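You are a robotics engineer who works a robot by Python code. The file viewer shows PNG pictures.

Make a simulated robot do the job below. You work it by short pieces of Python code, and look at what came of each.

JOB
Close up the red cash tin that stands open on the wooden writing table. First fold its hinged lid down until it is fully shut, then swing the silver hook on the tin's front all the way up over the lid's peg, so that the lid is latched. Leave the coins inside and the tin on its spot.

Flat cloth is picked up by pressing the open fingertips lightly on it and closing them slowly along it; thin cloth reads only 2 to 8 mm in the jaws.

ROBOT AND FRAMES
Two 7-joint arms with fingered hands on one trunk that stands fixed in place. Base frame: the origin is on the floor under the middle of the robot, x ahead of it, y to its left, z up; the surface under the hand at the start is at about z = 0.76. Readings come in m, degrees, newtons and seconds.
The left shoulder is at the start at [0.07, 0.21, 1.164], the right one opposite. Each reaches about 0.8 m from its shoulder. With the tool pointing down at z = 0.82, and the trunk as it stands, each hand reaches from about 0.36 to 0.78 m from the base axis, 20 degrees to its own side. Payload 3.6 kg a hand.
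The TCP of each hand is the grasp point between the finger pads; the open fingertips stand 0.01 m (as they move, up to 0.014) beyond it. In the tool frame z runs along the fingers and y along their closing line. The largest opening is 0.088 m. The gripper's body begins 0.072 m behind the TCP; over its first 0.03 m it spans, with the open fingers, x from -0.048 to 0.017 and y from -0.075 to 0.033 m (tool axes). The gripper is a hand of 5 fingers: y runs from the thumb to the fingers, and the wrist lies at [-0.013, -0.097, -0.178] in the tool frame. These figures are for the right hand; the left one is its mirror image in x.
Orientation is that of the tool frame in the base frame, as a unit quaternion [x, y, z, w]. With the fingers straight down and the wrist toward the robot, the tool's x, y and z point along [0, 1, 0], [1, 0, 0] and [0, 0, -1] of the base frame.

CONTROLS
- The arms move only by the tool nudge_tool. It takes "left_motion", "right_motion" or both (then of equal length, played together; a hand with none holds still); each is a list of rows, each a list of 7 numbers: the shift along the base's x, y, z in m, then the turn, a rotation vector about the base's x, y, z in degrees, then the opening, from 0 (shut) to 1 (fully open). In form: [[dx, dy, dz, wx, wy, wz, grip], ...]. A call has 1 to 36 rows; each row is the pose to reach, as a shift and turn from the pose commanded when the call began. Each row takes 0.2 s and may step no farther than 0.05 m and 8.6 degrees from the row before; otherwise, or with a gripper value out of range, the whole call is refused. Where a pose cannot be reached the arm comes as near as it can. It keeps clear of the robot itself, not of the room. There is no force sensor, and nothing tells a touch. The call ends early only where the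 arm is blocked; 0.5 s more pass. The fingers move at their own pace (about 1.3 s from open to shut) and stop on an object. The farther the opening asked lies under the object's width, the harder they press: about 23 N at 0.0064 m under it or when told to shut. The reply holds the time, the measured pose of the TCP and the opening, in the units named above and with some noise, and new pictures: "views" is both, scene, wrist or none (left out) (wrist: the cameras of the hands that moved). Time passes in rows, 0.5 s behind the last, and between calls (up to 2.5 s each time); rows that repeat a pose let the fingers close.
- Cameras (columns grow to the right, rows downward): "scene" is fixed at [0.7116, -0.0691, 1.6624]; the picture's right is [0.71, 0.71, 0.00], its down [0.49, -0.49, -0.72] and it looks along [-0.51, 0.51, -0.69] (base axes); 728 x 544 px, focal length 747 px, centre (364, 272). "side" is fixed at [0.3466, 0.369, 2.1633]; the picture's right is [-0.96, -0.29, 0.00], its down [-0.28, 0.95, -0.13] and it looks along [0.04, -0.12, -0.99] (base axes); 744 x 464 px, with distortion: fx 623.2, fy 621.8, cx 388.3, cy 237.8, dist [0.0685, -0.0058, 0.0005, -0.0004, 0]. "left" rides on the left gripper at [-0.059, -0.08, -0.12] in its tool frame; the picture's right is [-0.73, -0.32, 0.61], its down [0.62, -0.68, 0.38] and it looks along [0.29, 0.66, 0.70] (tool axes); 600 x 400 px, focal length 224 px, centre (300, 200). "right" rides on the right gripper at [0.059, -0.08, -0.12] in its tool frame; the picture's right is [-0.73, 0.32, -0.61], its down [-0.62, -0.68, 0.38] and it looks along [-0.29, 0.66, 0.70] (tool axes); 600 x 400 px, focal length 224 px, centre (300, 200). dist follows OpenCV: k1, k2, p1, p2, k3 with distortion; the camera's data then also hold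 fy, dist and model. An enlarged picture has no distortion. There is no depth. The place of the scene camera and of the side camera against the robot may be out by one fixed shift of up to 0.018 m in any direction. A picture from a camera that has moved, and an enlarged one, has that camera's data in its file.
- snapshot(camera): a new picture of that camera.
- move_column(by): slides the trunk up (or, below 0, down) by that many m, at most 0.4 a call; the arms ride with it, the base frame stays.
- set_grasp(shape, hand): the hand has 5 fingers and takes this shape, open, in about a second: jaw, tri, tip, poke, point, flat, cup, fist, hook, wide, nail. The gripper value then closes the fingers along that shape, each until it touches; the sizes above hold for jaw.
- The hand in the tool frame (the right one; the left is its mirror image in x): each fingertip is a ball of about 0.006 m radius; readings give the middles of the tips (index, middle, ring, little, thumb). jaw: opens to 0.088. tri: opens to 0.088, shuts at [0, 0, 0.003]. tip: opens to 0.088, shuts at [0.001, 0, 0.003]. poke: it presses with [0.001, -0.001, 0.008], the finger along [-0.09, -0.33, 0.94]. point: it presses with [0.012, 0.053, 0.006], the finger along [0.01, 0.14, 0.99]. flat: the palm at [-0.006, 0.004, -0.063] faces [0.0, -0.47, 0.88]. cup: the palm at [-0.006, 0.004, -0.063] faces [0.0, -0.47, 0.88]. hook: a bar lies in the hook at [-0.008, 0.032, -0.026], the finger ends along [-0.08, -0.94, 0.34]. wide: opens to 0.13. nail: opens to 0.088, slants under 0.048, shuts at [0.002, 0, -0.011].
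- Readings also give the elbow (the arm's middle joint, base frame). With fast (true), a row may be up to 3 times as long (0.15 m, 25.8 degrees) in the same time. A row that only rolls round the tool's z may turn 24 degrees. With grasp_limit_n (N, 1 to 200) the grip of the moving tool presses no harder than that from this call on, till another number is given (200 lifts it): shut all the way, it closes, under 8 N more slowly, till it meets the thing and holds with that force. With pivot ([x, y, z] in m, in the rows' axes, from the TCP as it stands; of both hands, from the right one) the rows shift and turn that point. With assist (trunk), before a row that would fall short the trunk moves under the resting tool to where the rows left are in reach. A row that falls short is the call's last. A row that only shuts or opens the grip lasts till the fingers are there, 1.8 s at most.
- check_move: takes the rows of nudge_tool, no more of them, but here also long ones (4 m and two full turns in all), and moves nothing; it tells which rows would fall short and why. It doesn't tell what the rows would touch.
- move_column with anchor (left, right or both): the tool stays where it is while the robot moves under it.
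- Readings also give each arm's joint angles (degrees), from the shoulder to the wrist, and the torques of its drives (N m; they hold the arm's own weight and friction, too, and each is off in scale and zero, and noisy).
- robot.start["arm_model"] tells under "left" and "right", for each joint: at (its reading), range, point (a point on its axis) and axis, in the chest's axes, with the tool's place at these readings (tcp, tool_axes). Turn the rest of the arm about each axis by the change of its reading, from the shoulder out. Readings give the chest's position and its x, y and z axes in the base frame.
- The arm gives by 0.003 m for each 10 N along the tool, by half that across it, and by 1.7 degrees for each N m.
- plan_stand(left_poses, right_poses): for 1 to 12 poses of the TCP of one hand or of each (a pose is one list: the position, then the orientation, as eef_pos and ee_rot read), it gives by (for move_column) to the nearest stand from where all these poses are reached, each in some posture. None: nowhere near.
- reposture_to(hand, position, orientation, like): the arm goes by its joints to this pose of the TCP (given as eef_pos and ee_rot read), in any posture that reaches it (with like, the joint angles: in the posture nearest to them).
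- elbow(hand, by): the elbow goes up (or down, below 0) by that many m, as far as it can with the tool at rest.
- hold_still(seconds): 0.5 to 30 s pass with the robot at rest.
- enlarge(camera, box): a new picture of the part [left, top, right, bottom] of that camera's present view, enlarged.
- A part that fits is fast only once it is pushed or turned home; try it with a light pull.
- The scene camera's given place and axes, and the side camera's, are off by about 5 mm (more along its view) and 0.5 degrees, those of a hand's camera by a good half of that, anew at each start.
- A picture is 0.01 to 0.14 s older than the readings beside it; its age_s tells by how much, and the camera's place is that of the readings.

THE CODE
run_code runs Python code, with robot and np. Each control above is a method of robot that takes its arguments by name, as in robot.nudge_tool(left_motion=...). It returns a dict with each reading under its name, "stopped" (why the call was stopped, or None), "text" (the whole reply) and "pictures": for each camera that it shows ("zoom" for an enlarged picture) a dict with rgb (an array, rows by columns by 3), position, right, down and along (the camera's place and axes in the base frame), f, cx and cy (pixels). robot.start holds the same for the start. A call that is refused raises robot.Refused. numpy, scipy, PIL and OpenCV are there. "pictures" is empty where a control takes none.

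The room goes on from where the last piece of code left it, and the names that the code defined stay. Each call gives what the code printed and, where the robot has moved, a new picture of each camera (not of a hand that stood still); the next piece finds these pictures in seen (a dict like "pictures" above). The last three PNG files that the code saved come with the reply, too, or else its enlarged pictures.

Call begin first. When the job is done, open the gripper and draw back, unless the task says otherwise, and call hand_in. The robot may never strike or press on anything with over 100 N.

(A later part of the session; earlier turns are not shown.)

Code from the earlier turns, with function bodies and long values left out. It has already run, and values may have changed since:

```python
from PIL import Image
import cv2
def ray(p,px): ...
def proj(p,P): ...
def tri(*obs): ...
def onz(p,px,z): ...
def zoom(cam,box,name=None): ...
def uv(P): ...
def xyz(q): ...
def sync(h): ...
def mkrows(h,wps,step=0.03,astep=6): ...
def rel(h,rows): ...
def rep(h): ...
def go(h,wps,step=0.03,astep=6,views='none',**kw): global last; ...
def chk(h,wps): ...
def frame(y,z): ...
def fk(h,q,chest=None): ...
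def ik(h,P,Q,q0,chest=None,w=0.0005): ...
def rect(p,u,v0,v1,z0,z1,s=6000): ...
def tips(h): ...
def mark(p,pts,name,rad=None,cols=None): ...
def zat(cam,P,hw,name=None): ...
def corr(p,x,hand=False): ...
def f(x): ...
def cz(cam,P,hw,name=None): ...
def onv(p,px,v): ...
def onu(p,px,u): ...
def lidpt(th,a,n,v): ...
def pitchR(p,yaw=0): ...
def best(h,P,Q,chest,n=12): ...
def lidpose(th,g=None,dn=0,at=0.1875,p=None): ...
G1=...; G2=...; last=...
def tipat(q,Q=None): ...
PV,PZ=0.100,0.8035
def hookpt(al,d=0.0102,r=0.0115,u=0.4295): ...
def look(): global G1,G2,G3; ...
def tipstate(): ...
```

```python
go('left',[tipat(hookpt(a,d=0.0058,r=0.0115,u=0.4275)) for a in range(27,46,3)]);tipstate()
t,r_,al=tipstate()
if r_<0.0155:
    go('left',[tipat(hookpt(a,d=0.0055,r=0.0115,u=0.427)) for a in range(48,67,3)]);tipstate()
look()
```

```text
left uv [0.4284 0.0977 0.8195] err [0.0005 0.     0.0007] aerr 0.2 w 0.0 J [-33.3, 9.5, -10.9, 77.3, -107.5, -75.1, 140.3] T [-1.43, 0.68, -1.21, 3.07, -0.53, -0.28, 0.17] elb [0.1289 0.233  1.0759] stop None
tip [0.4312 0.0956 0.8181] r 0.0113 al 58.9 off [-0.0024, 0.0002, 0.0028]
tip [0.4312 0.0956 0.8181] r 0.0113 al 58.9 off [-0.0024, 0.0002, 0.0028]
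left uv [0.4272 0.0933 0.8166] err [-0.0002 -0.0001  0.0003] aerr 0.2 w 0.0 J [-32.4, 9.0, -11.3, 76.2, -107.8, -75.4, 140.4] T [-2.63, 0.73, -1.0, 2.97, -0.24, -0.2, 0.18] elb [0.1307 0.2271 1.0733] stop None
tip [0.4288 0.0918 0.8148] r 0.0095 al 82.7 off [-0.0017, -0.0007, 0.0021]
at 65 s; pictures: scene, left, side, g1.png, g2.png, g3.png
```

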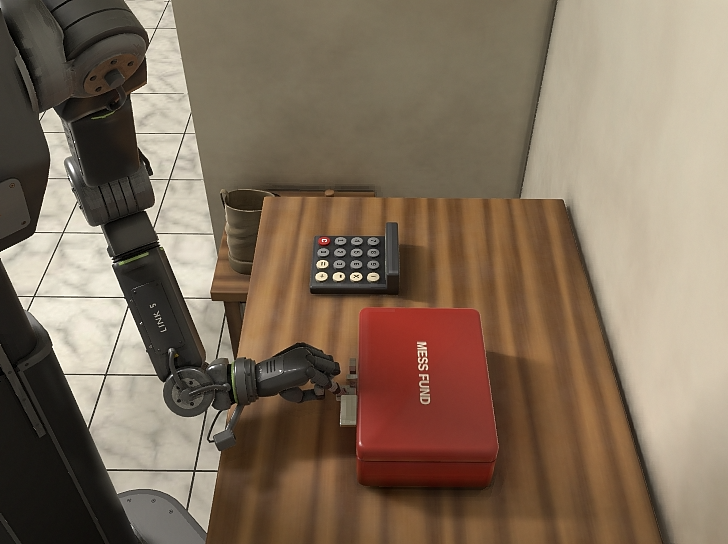

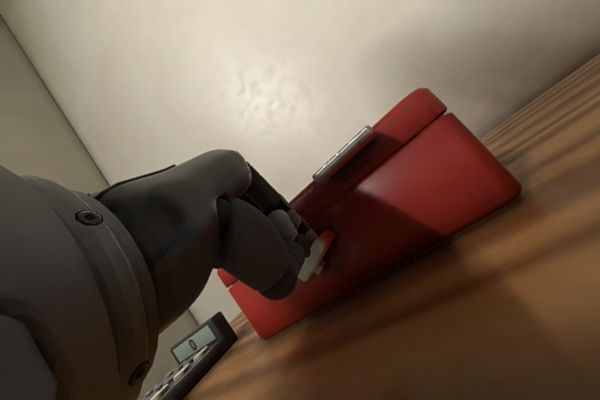

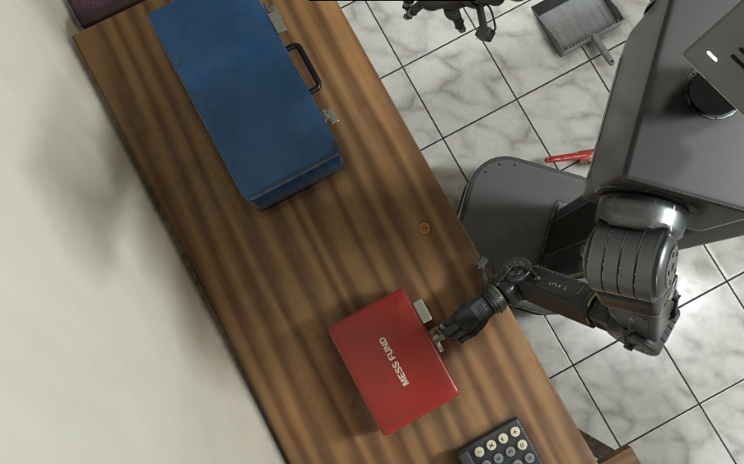

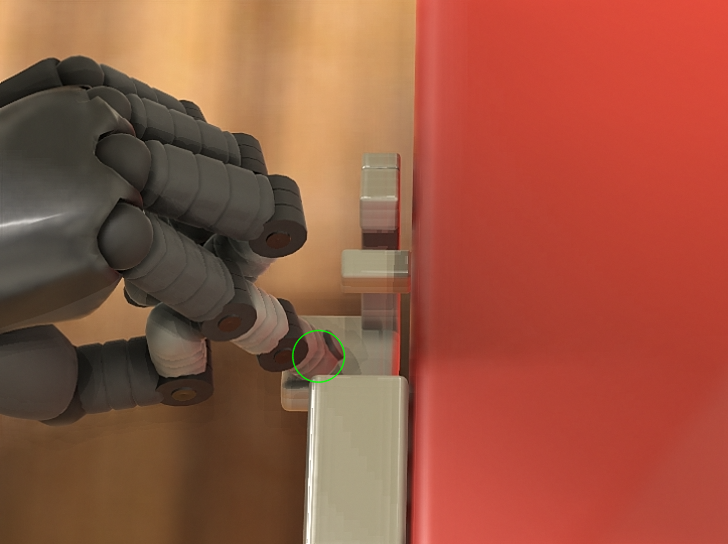

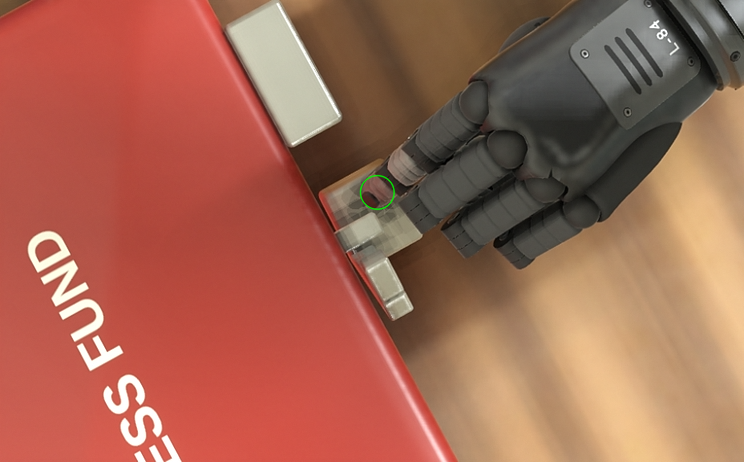

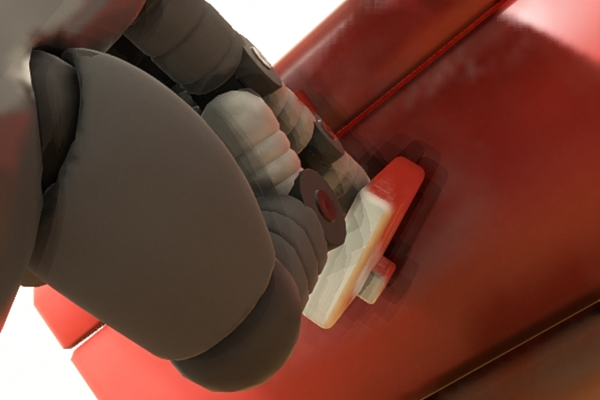

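```python
Image.fromarray(rect(G3,0.4228,0.06,0.15,0.77,0.86)).save('r2.png')
a=onu(G3,(378,196),0.4228);b=onu(G3,(316,322),0.4228);print(a,b,(a+b)/2,np.degrees(np.arctan2(b[1]-a[1],a[2]-b[2])))
for n,px in [('bill outer tip',(378,168)),('arm outer',(378,153)),('pad low end',(300,316))]:
    print(n,onu(G1,px,0.444))
for n,o in [('hook corner',[(G1,(362,168)),(G2,(405,288))]),('pad end high',[(G1,(300,317)),(G2,(421,236))])]:
    X,e=tri(*o);print(n,uv(X),e)
```

```text
[0.4228 0.0834 0.8108] [0.4228 0.1135 0.7973] [0.4228 0.0985 0.804 ] 65.88145486083879
bill outer tip [0.444  0.0476 0.9369]
arm outer [0.444  0.0492 0.9398]
pad low end [ 0.444  -0.3063  1.3479]
hook corner [0.4384 0.1236 0.8443] [0.0004, 0.0004]
pad end high [0.4228 0.1139 0.8006] [0.0011, 0.0011]
at 65 s; pictures: r2.png
```

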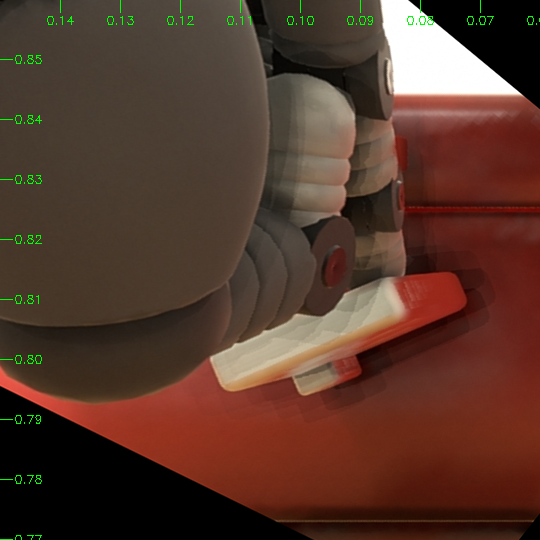

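```python
def padang():
    Image.fromarray(rect(G3,0.4228,0.06,0.15,0.77,0.86)).save('r2.png')
go('left',[tipat(hookpt(a,d=0.0052,r=0.012,u=0.427)) for a in range(69,91,3)]);tipstate()
look();padang()
```

```text
left uv [0.4272 0.0901 0.8125] err [-0.0002  0.0004  0.0007] aerr 0.3 w 0.0 J [-31.5, 8.7, -11.6, 74.6, -107.9, -75.7, 140.8] T [-1.86, 1.45, -0.39, 2.99, -0.27, -0.53, 0.19] elb [0.1327 0.22   1.0708] stop None
tip [0.4306 0.0879 0.8126] r 0.0112 al 95.4 off [-0.0026, 0.0018, 0.0024]
at 68 s; pictures: scene, left, side, g2.png, g3.png, r2.png
```

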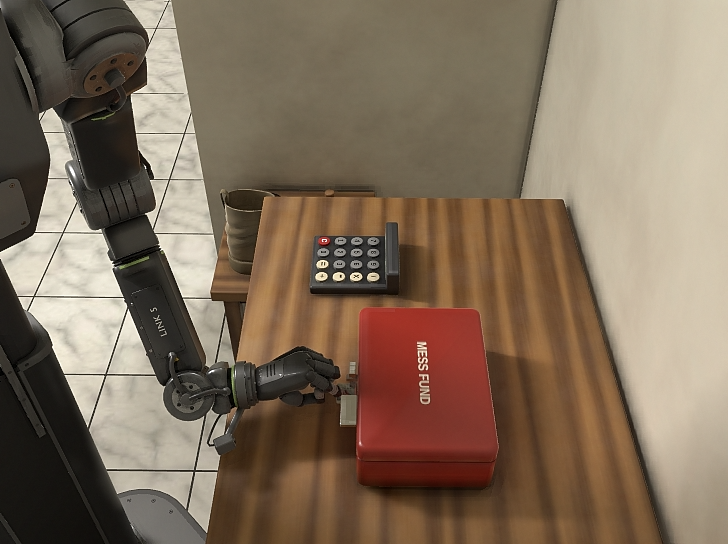

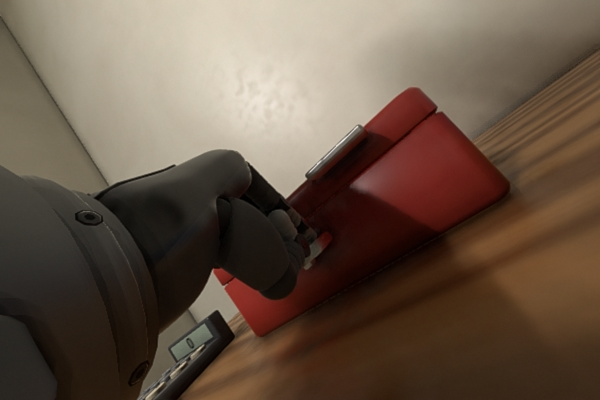

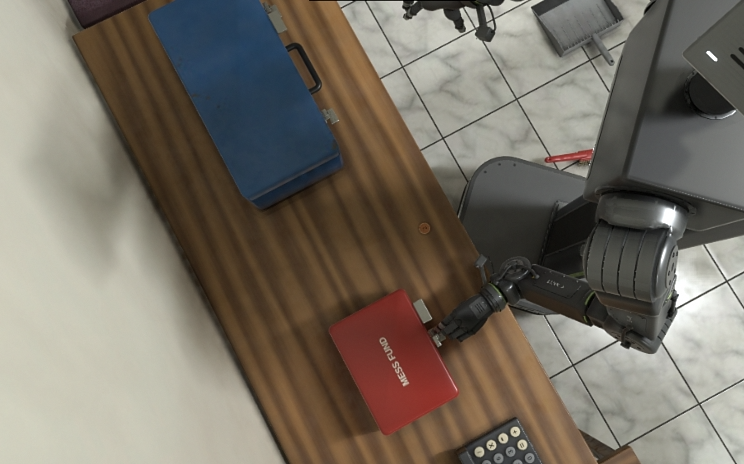

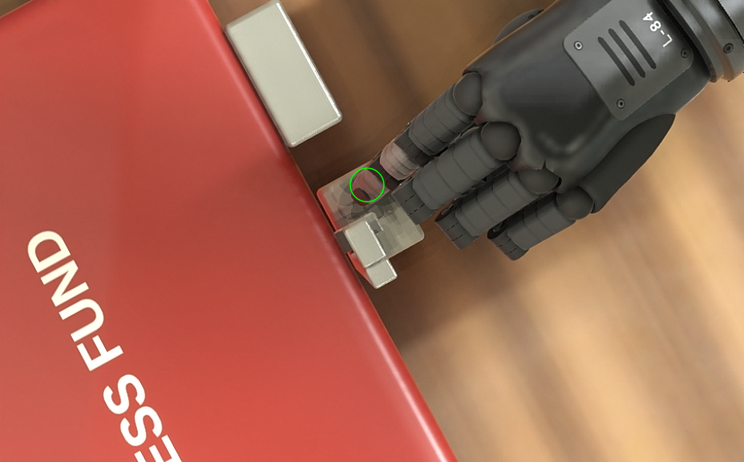

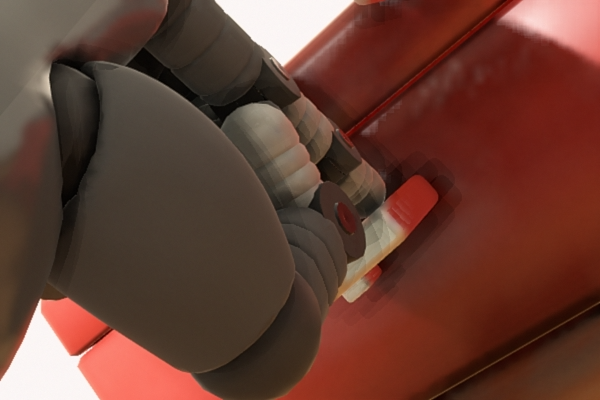

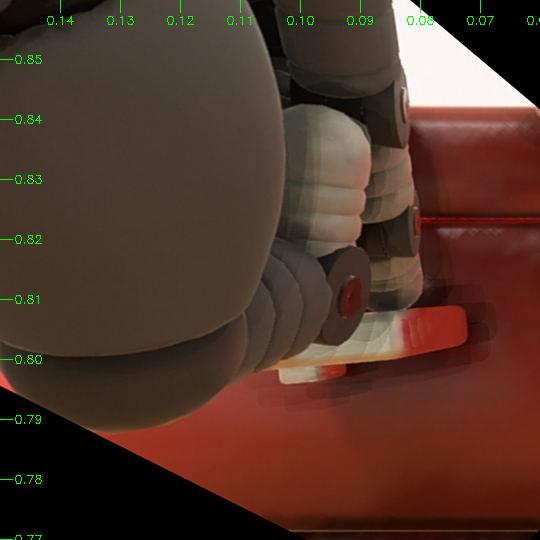

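```python
ims=[]
for z in (0.806,0.8035):
    go('left',[tipat([0.4265,0.088,z])],step=0.001);tipstate()
    look();ims.append((G2['rgb'][130:330,280:480].copy(),rect(G3,0.4228,0.06,0.12,0.785,0.835,s=6000)))
Image.fromarray(np.hstack([cv2.resize(i[0],(400,400)) for i in ims])).save('s1.png')
Image.fromarray(np.hstack([i[1] for i in ims])).save('s2.png')
```

```text
left uv [0.426  0.0909 0.8111] err [-0.0009  0.0012  0.002 ] aerr 0.3 w 0.0 J [-31.2, 8.7, -11.7, 74.0, -108.0, -75.9, 141.2] T [-2.44, 0.69, -0.54, 1.89, -0.02, -0.26, 0.16] elb [0.1332 0.2205 1.0717] stop None
tip [0.4294 0.0887 0.8112] r 0.0091 al 103.9 off [-0.0026, 0.0018, 0.0024]
left uv [0.4245 0.0894 0.8108] err [-0.0025 -0.0002  0.0042] aerr 0.5 w 0.0 J [-30.8, 8.6, -11.8, 73.1, -108.2, -76.2, 141.7] T [-3.7, 0.32, -1.06, 0.45, 0.74, 0.63, 0.08] elb [0.1325 0.2195 1.0714] stop None
tip [0.4278 0.0873 0.8109] r 0.0106 al 103.6 off [-0.0026, 0.0018, 0.0024]
at 70 s; pictures: scene, side, g3.png, s1.png, s2.png
```

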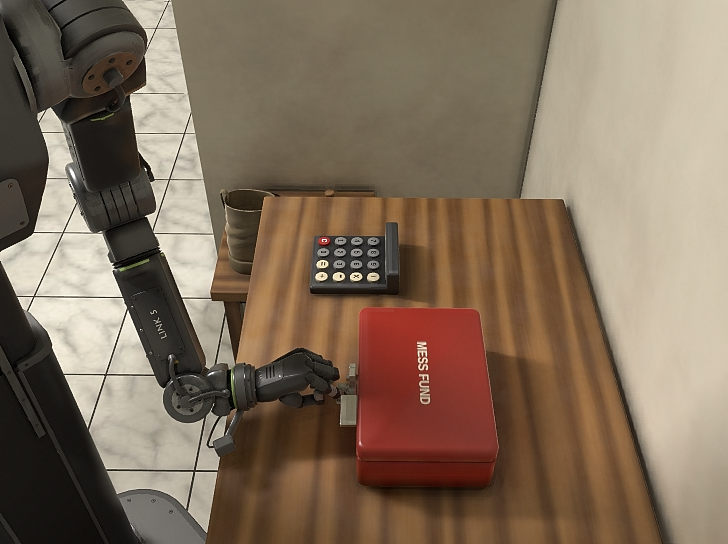

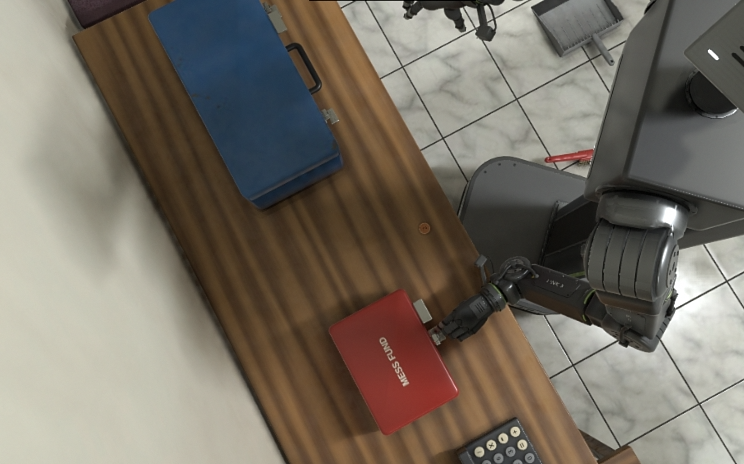

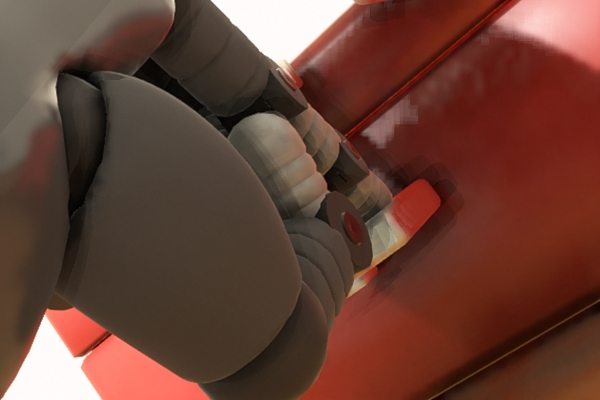

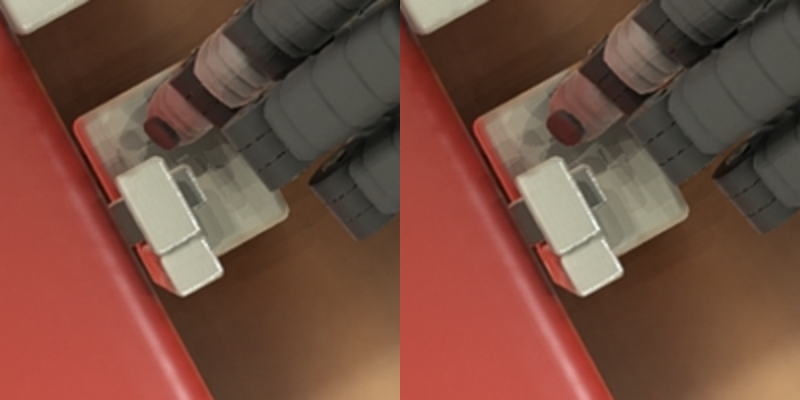

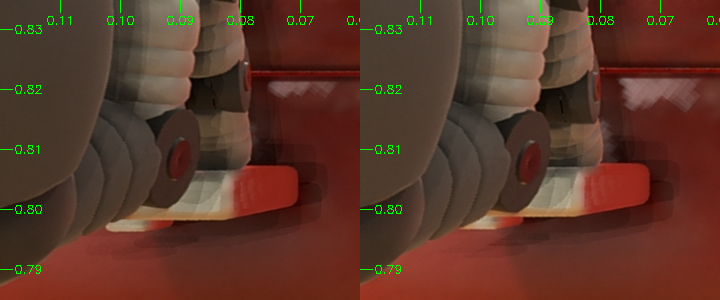

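```python
go('left',[tipat([0.426,0.088,0.818]),tipat([0.41,0.088,0.824])],step=0.004)
wps=[tipat([0.385,0.10,0.85],pitchR(42)),(xyz([0.385,0.165,0.85]),pitchR(45),1.0)]
r=chk('left',wps)
if 'every row is in reach' in r['text']:
    go('left',wps,step=0.015)
    last=robot.hold_still(seconds=3)
    F2=cz('left',xyz([0.44,0.10,0.825]),70,'f2.png')
    Image.fromarray(rect(F2,0.440,0.05,0.16,0.77,0.87)).save('r1.png')
    E1=cz('scene',xyz([0.53,0.08,0.83]),130,'e1.png')
```

```text
left uv [0.4097 0.0904 0.8273] err [-0.0007  0.0007  0.0002] aerr 0.2 w 0.0 J [-35.4, 7.4, -10.9, 80.3, -109.5, -75.4, 138.7] T [-3.22, 0.76, -0.44, 2.94, -0.38, -0.61, 0.21] elb [0.1131 0.2314 1.0775] stop None
every row is in reach
left fingertips at the last pose, as now bent (base frame): [[0.157, 0.388, 0.85], [0.127, 0.373, 0.877], [0.114, 0.378, 0.879], [0.103, 0.382, 0.882], [0.139, 0.367, 0.874]]
left uv [0.3849 0.166  0.8505] err [-0.      0.001   0.0005] aerr 0.5 w 0.0 J [-54.4, 18.5, -8.6, 95.9, -102.9, -65.4, 142.1] T [-5.49, 2.13, 0.06, 2.7, -0.24, -0.63, 0.2] elb [0.1097 0.3198 1.1493] stop None
at 78 s; pictures: scene, left, side, f2.png, r1.png, e1.png
```

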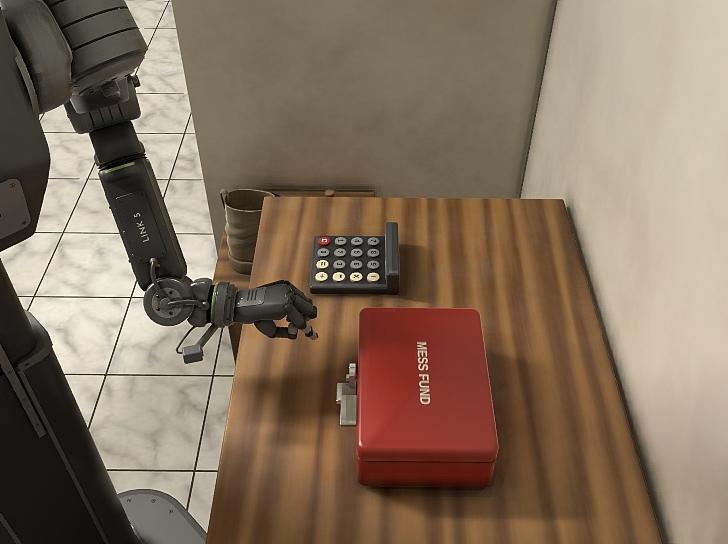

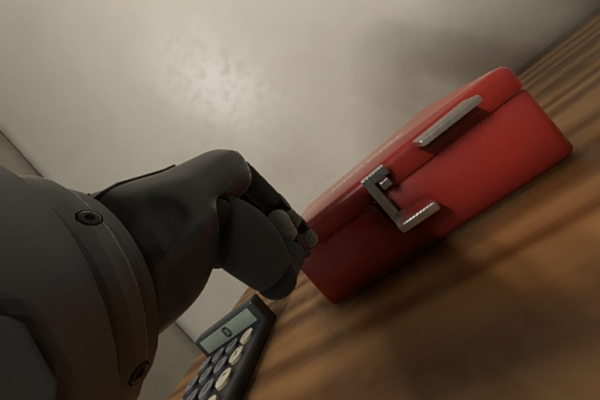

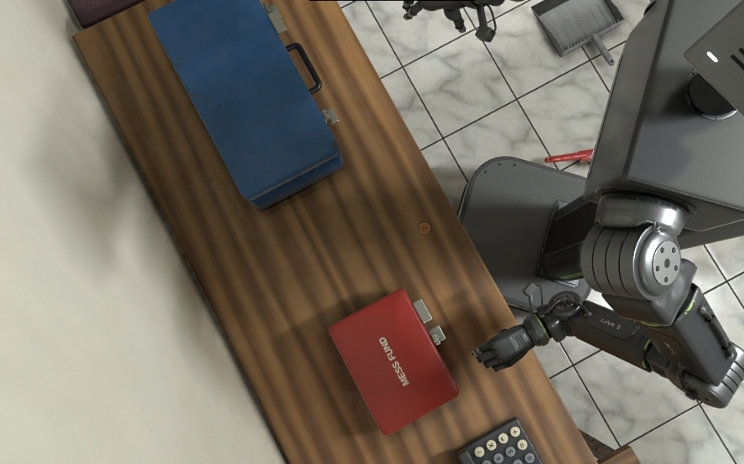

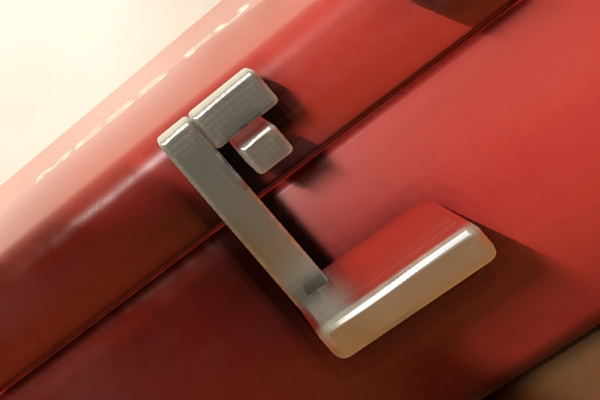

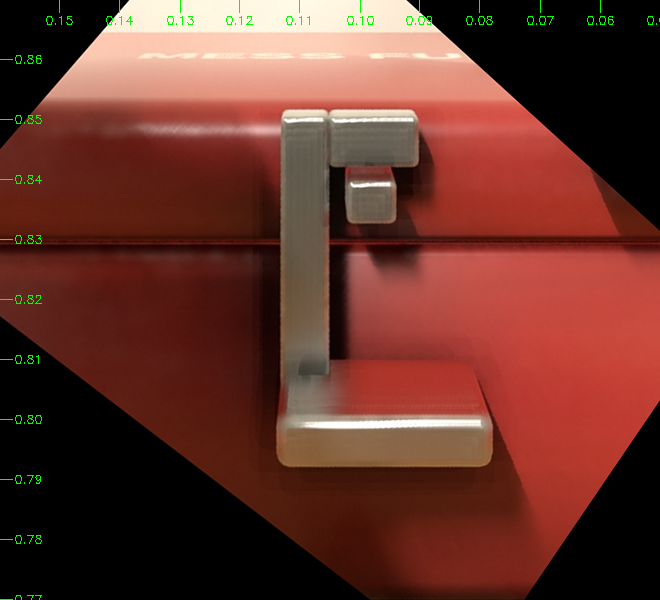

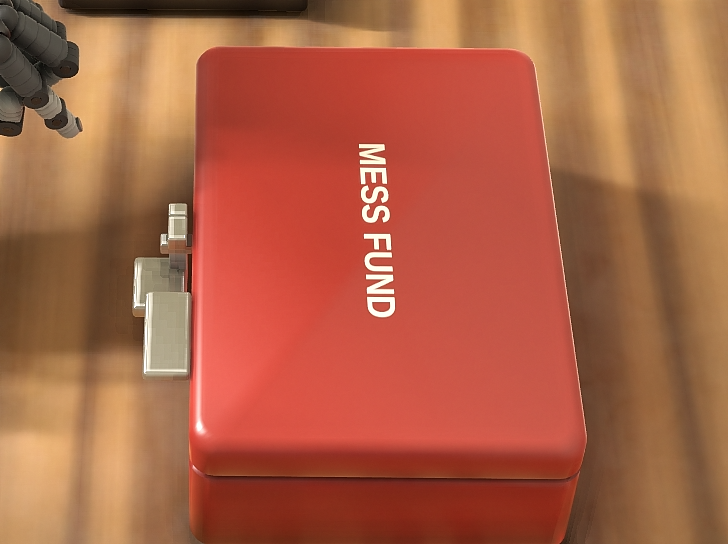

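```python
wps=[(xyz([0.36,0.17,0.88]),pitchR(50),1.0),(xyz([0.35,0.19,0.94]),pitchR(50),1.0)]
r=chk('left',wps)
if 'every row is in reach' in r['text']:
    go('left',wps,step=0.02)
    last=robot.set_grasp(shape='jaw',hand='left')
    last=robot.hold_still(seconds=3)
    print(last['left_width'],np.array([uv(t) for t in tips('left')]))
    F3=cz('left',xyz([0.44,0.10,0.825]),60,'f3.png')
    Image.fromarray(rect(F3,0.440,0.05,0.16,0.77,0.87)).save('r1.png')
```

```text
left hand would fall short: row 3 (row 3: joint 1, 6 at its end (1 is at the shoulder); short by 0.026 m and 0.0 degrees; the last pose is in reach with the trunk moved by 0.05 m; with assist the robot looks for a place from which the rows are in reach)
left fingertips at the last pose, as now bent (base frame): [[0.114, 0.381, 0.939], [0.087, 0.368, 0.97], [0.073, 0.372, 0.972], [0.063, 0.377, 0.976], [0.099, 0.361, 0.966]]
at 78 s; pictures: scene, side
```

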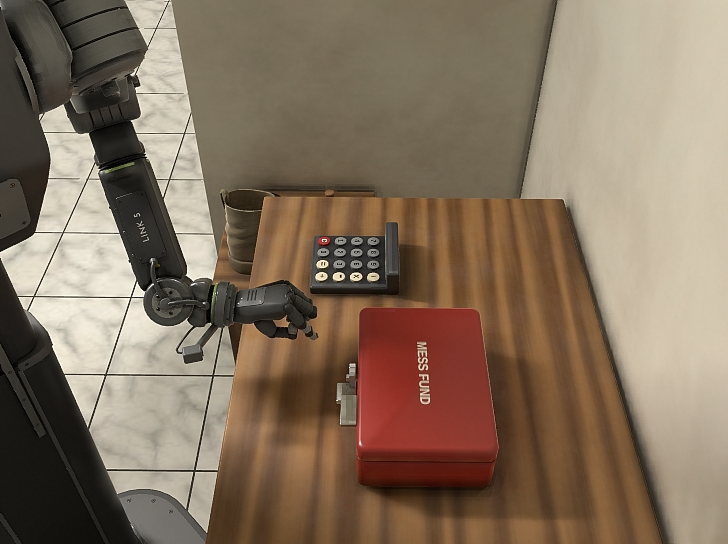

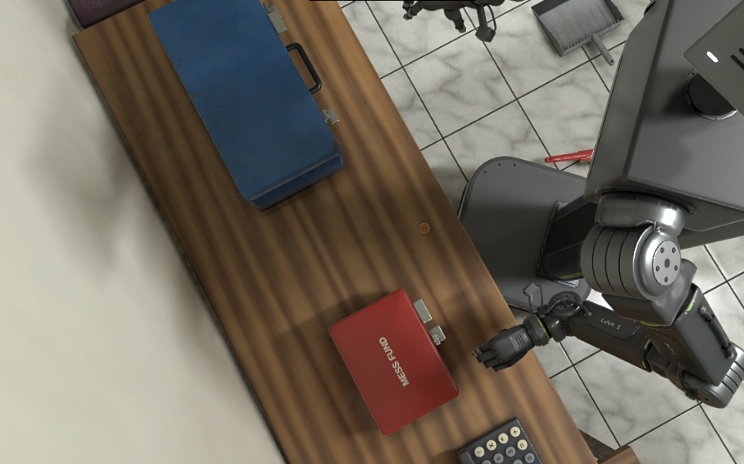

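```python
wps=[(xyz([0.37,0.15,0.875]),pitchR(45),1.0),(xyz([0.37,0.14,0.92]),pitchR(42),1.0)]
r=chk('left',wps)
if 'every row is in reach' in r['text']:
    go('left',wps,step=0.02)
last=robot.move_column(by=0.05);sync('left');sync('right')
last=robot.set_grasp(shape='jaw',hand='left')
last=robot.hold_still(seconds=3)
print(last['left_width'],np.array([uv(t) for t in tips('left')]))
F3=cz('left',xyz([0.44,0.10,0.825]),60,'f3.png')
Image.fromarray(rect(F3,0.440,0.05,0.16,0.77,0.87)).save('r1.png')
```

```text
every row is in reach
left fingertips at the last pose, as now bent (base frame): [[0.164, 0.36, 0.92], [0.133, 0.344, 0.945], [0.12, 0.348, 0.947], [0.109, 0.352, 0.95], [0.146, 0.338, 0.943]]
left uv [0.3691 0.1421 0.9202] err [-0.0009  0.0021  0.0002] aerr 0.3 w 0.0 J [-62.1, 16.8, -8.6, 112.3, -104.2, -67.4, 132.7] T [-5.81, 1.55, -0.39, 3.58, -0.42, -0.57, 0.2] elb [0.0833 0.3338 1.1807] stop None
0.0879 [[0.4028 0.1368 1.0059]
 [0.4033 0.1498 1.0065]
 [0.401  0.1651 1.0079]
 [0.3885 0.1775 1.0172]
 [0.3363 0.1422 0.933 ]]
at 85 s; pictures: scene, right, left, side, f3.png, r1.png
```

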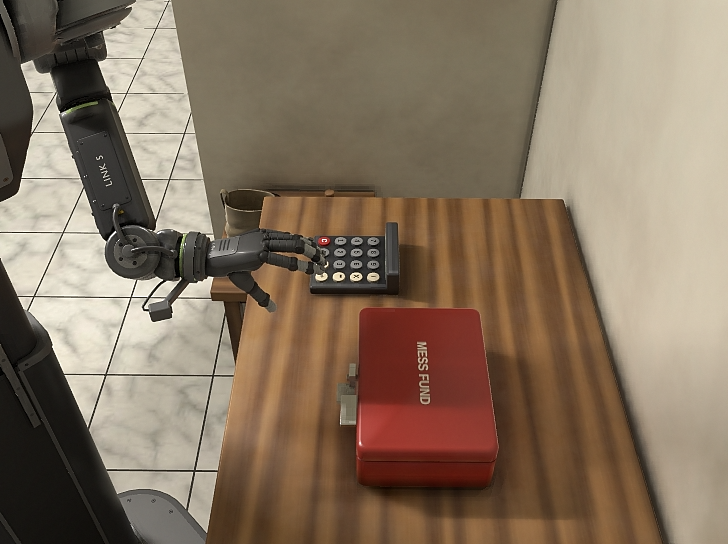

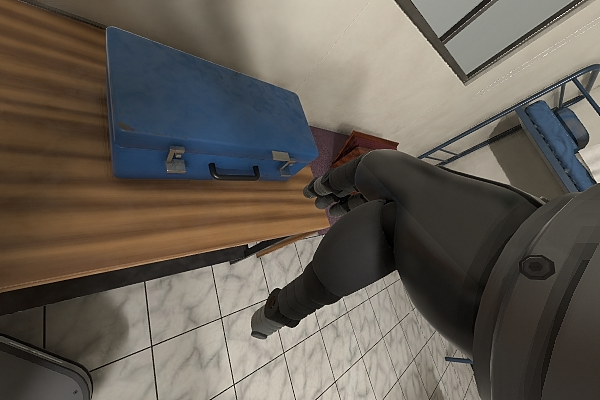

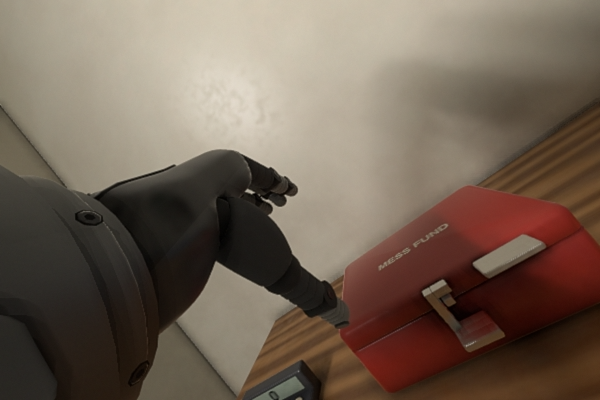

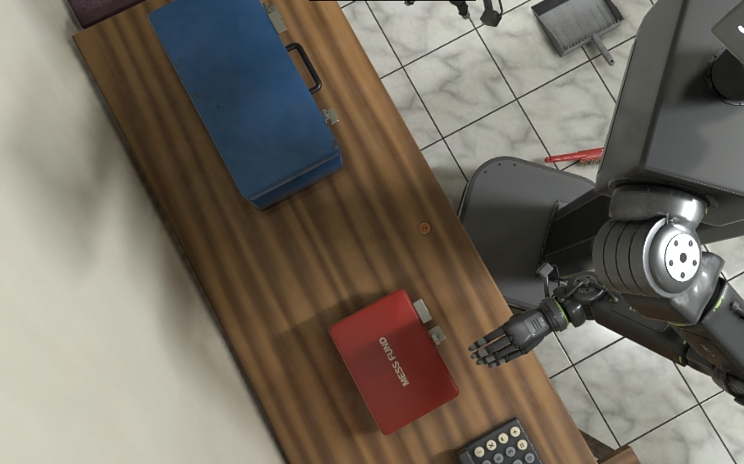

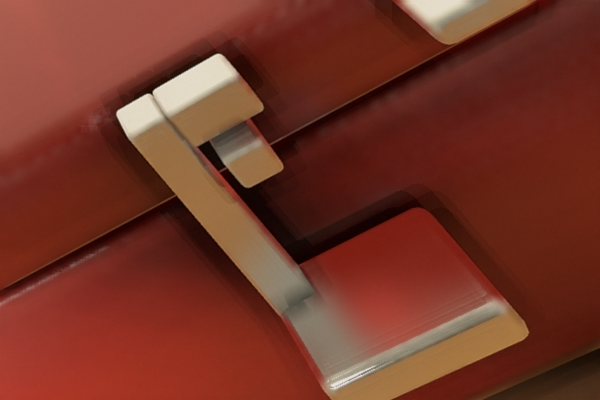

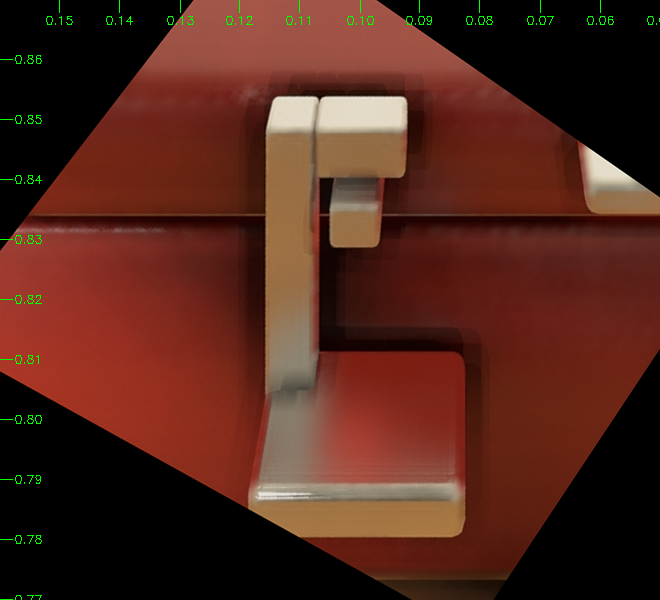

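Request:
hand_in()

```text
Handed in.
```

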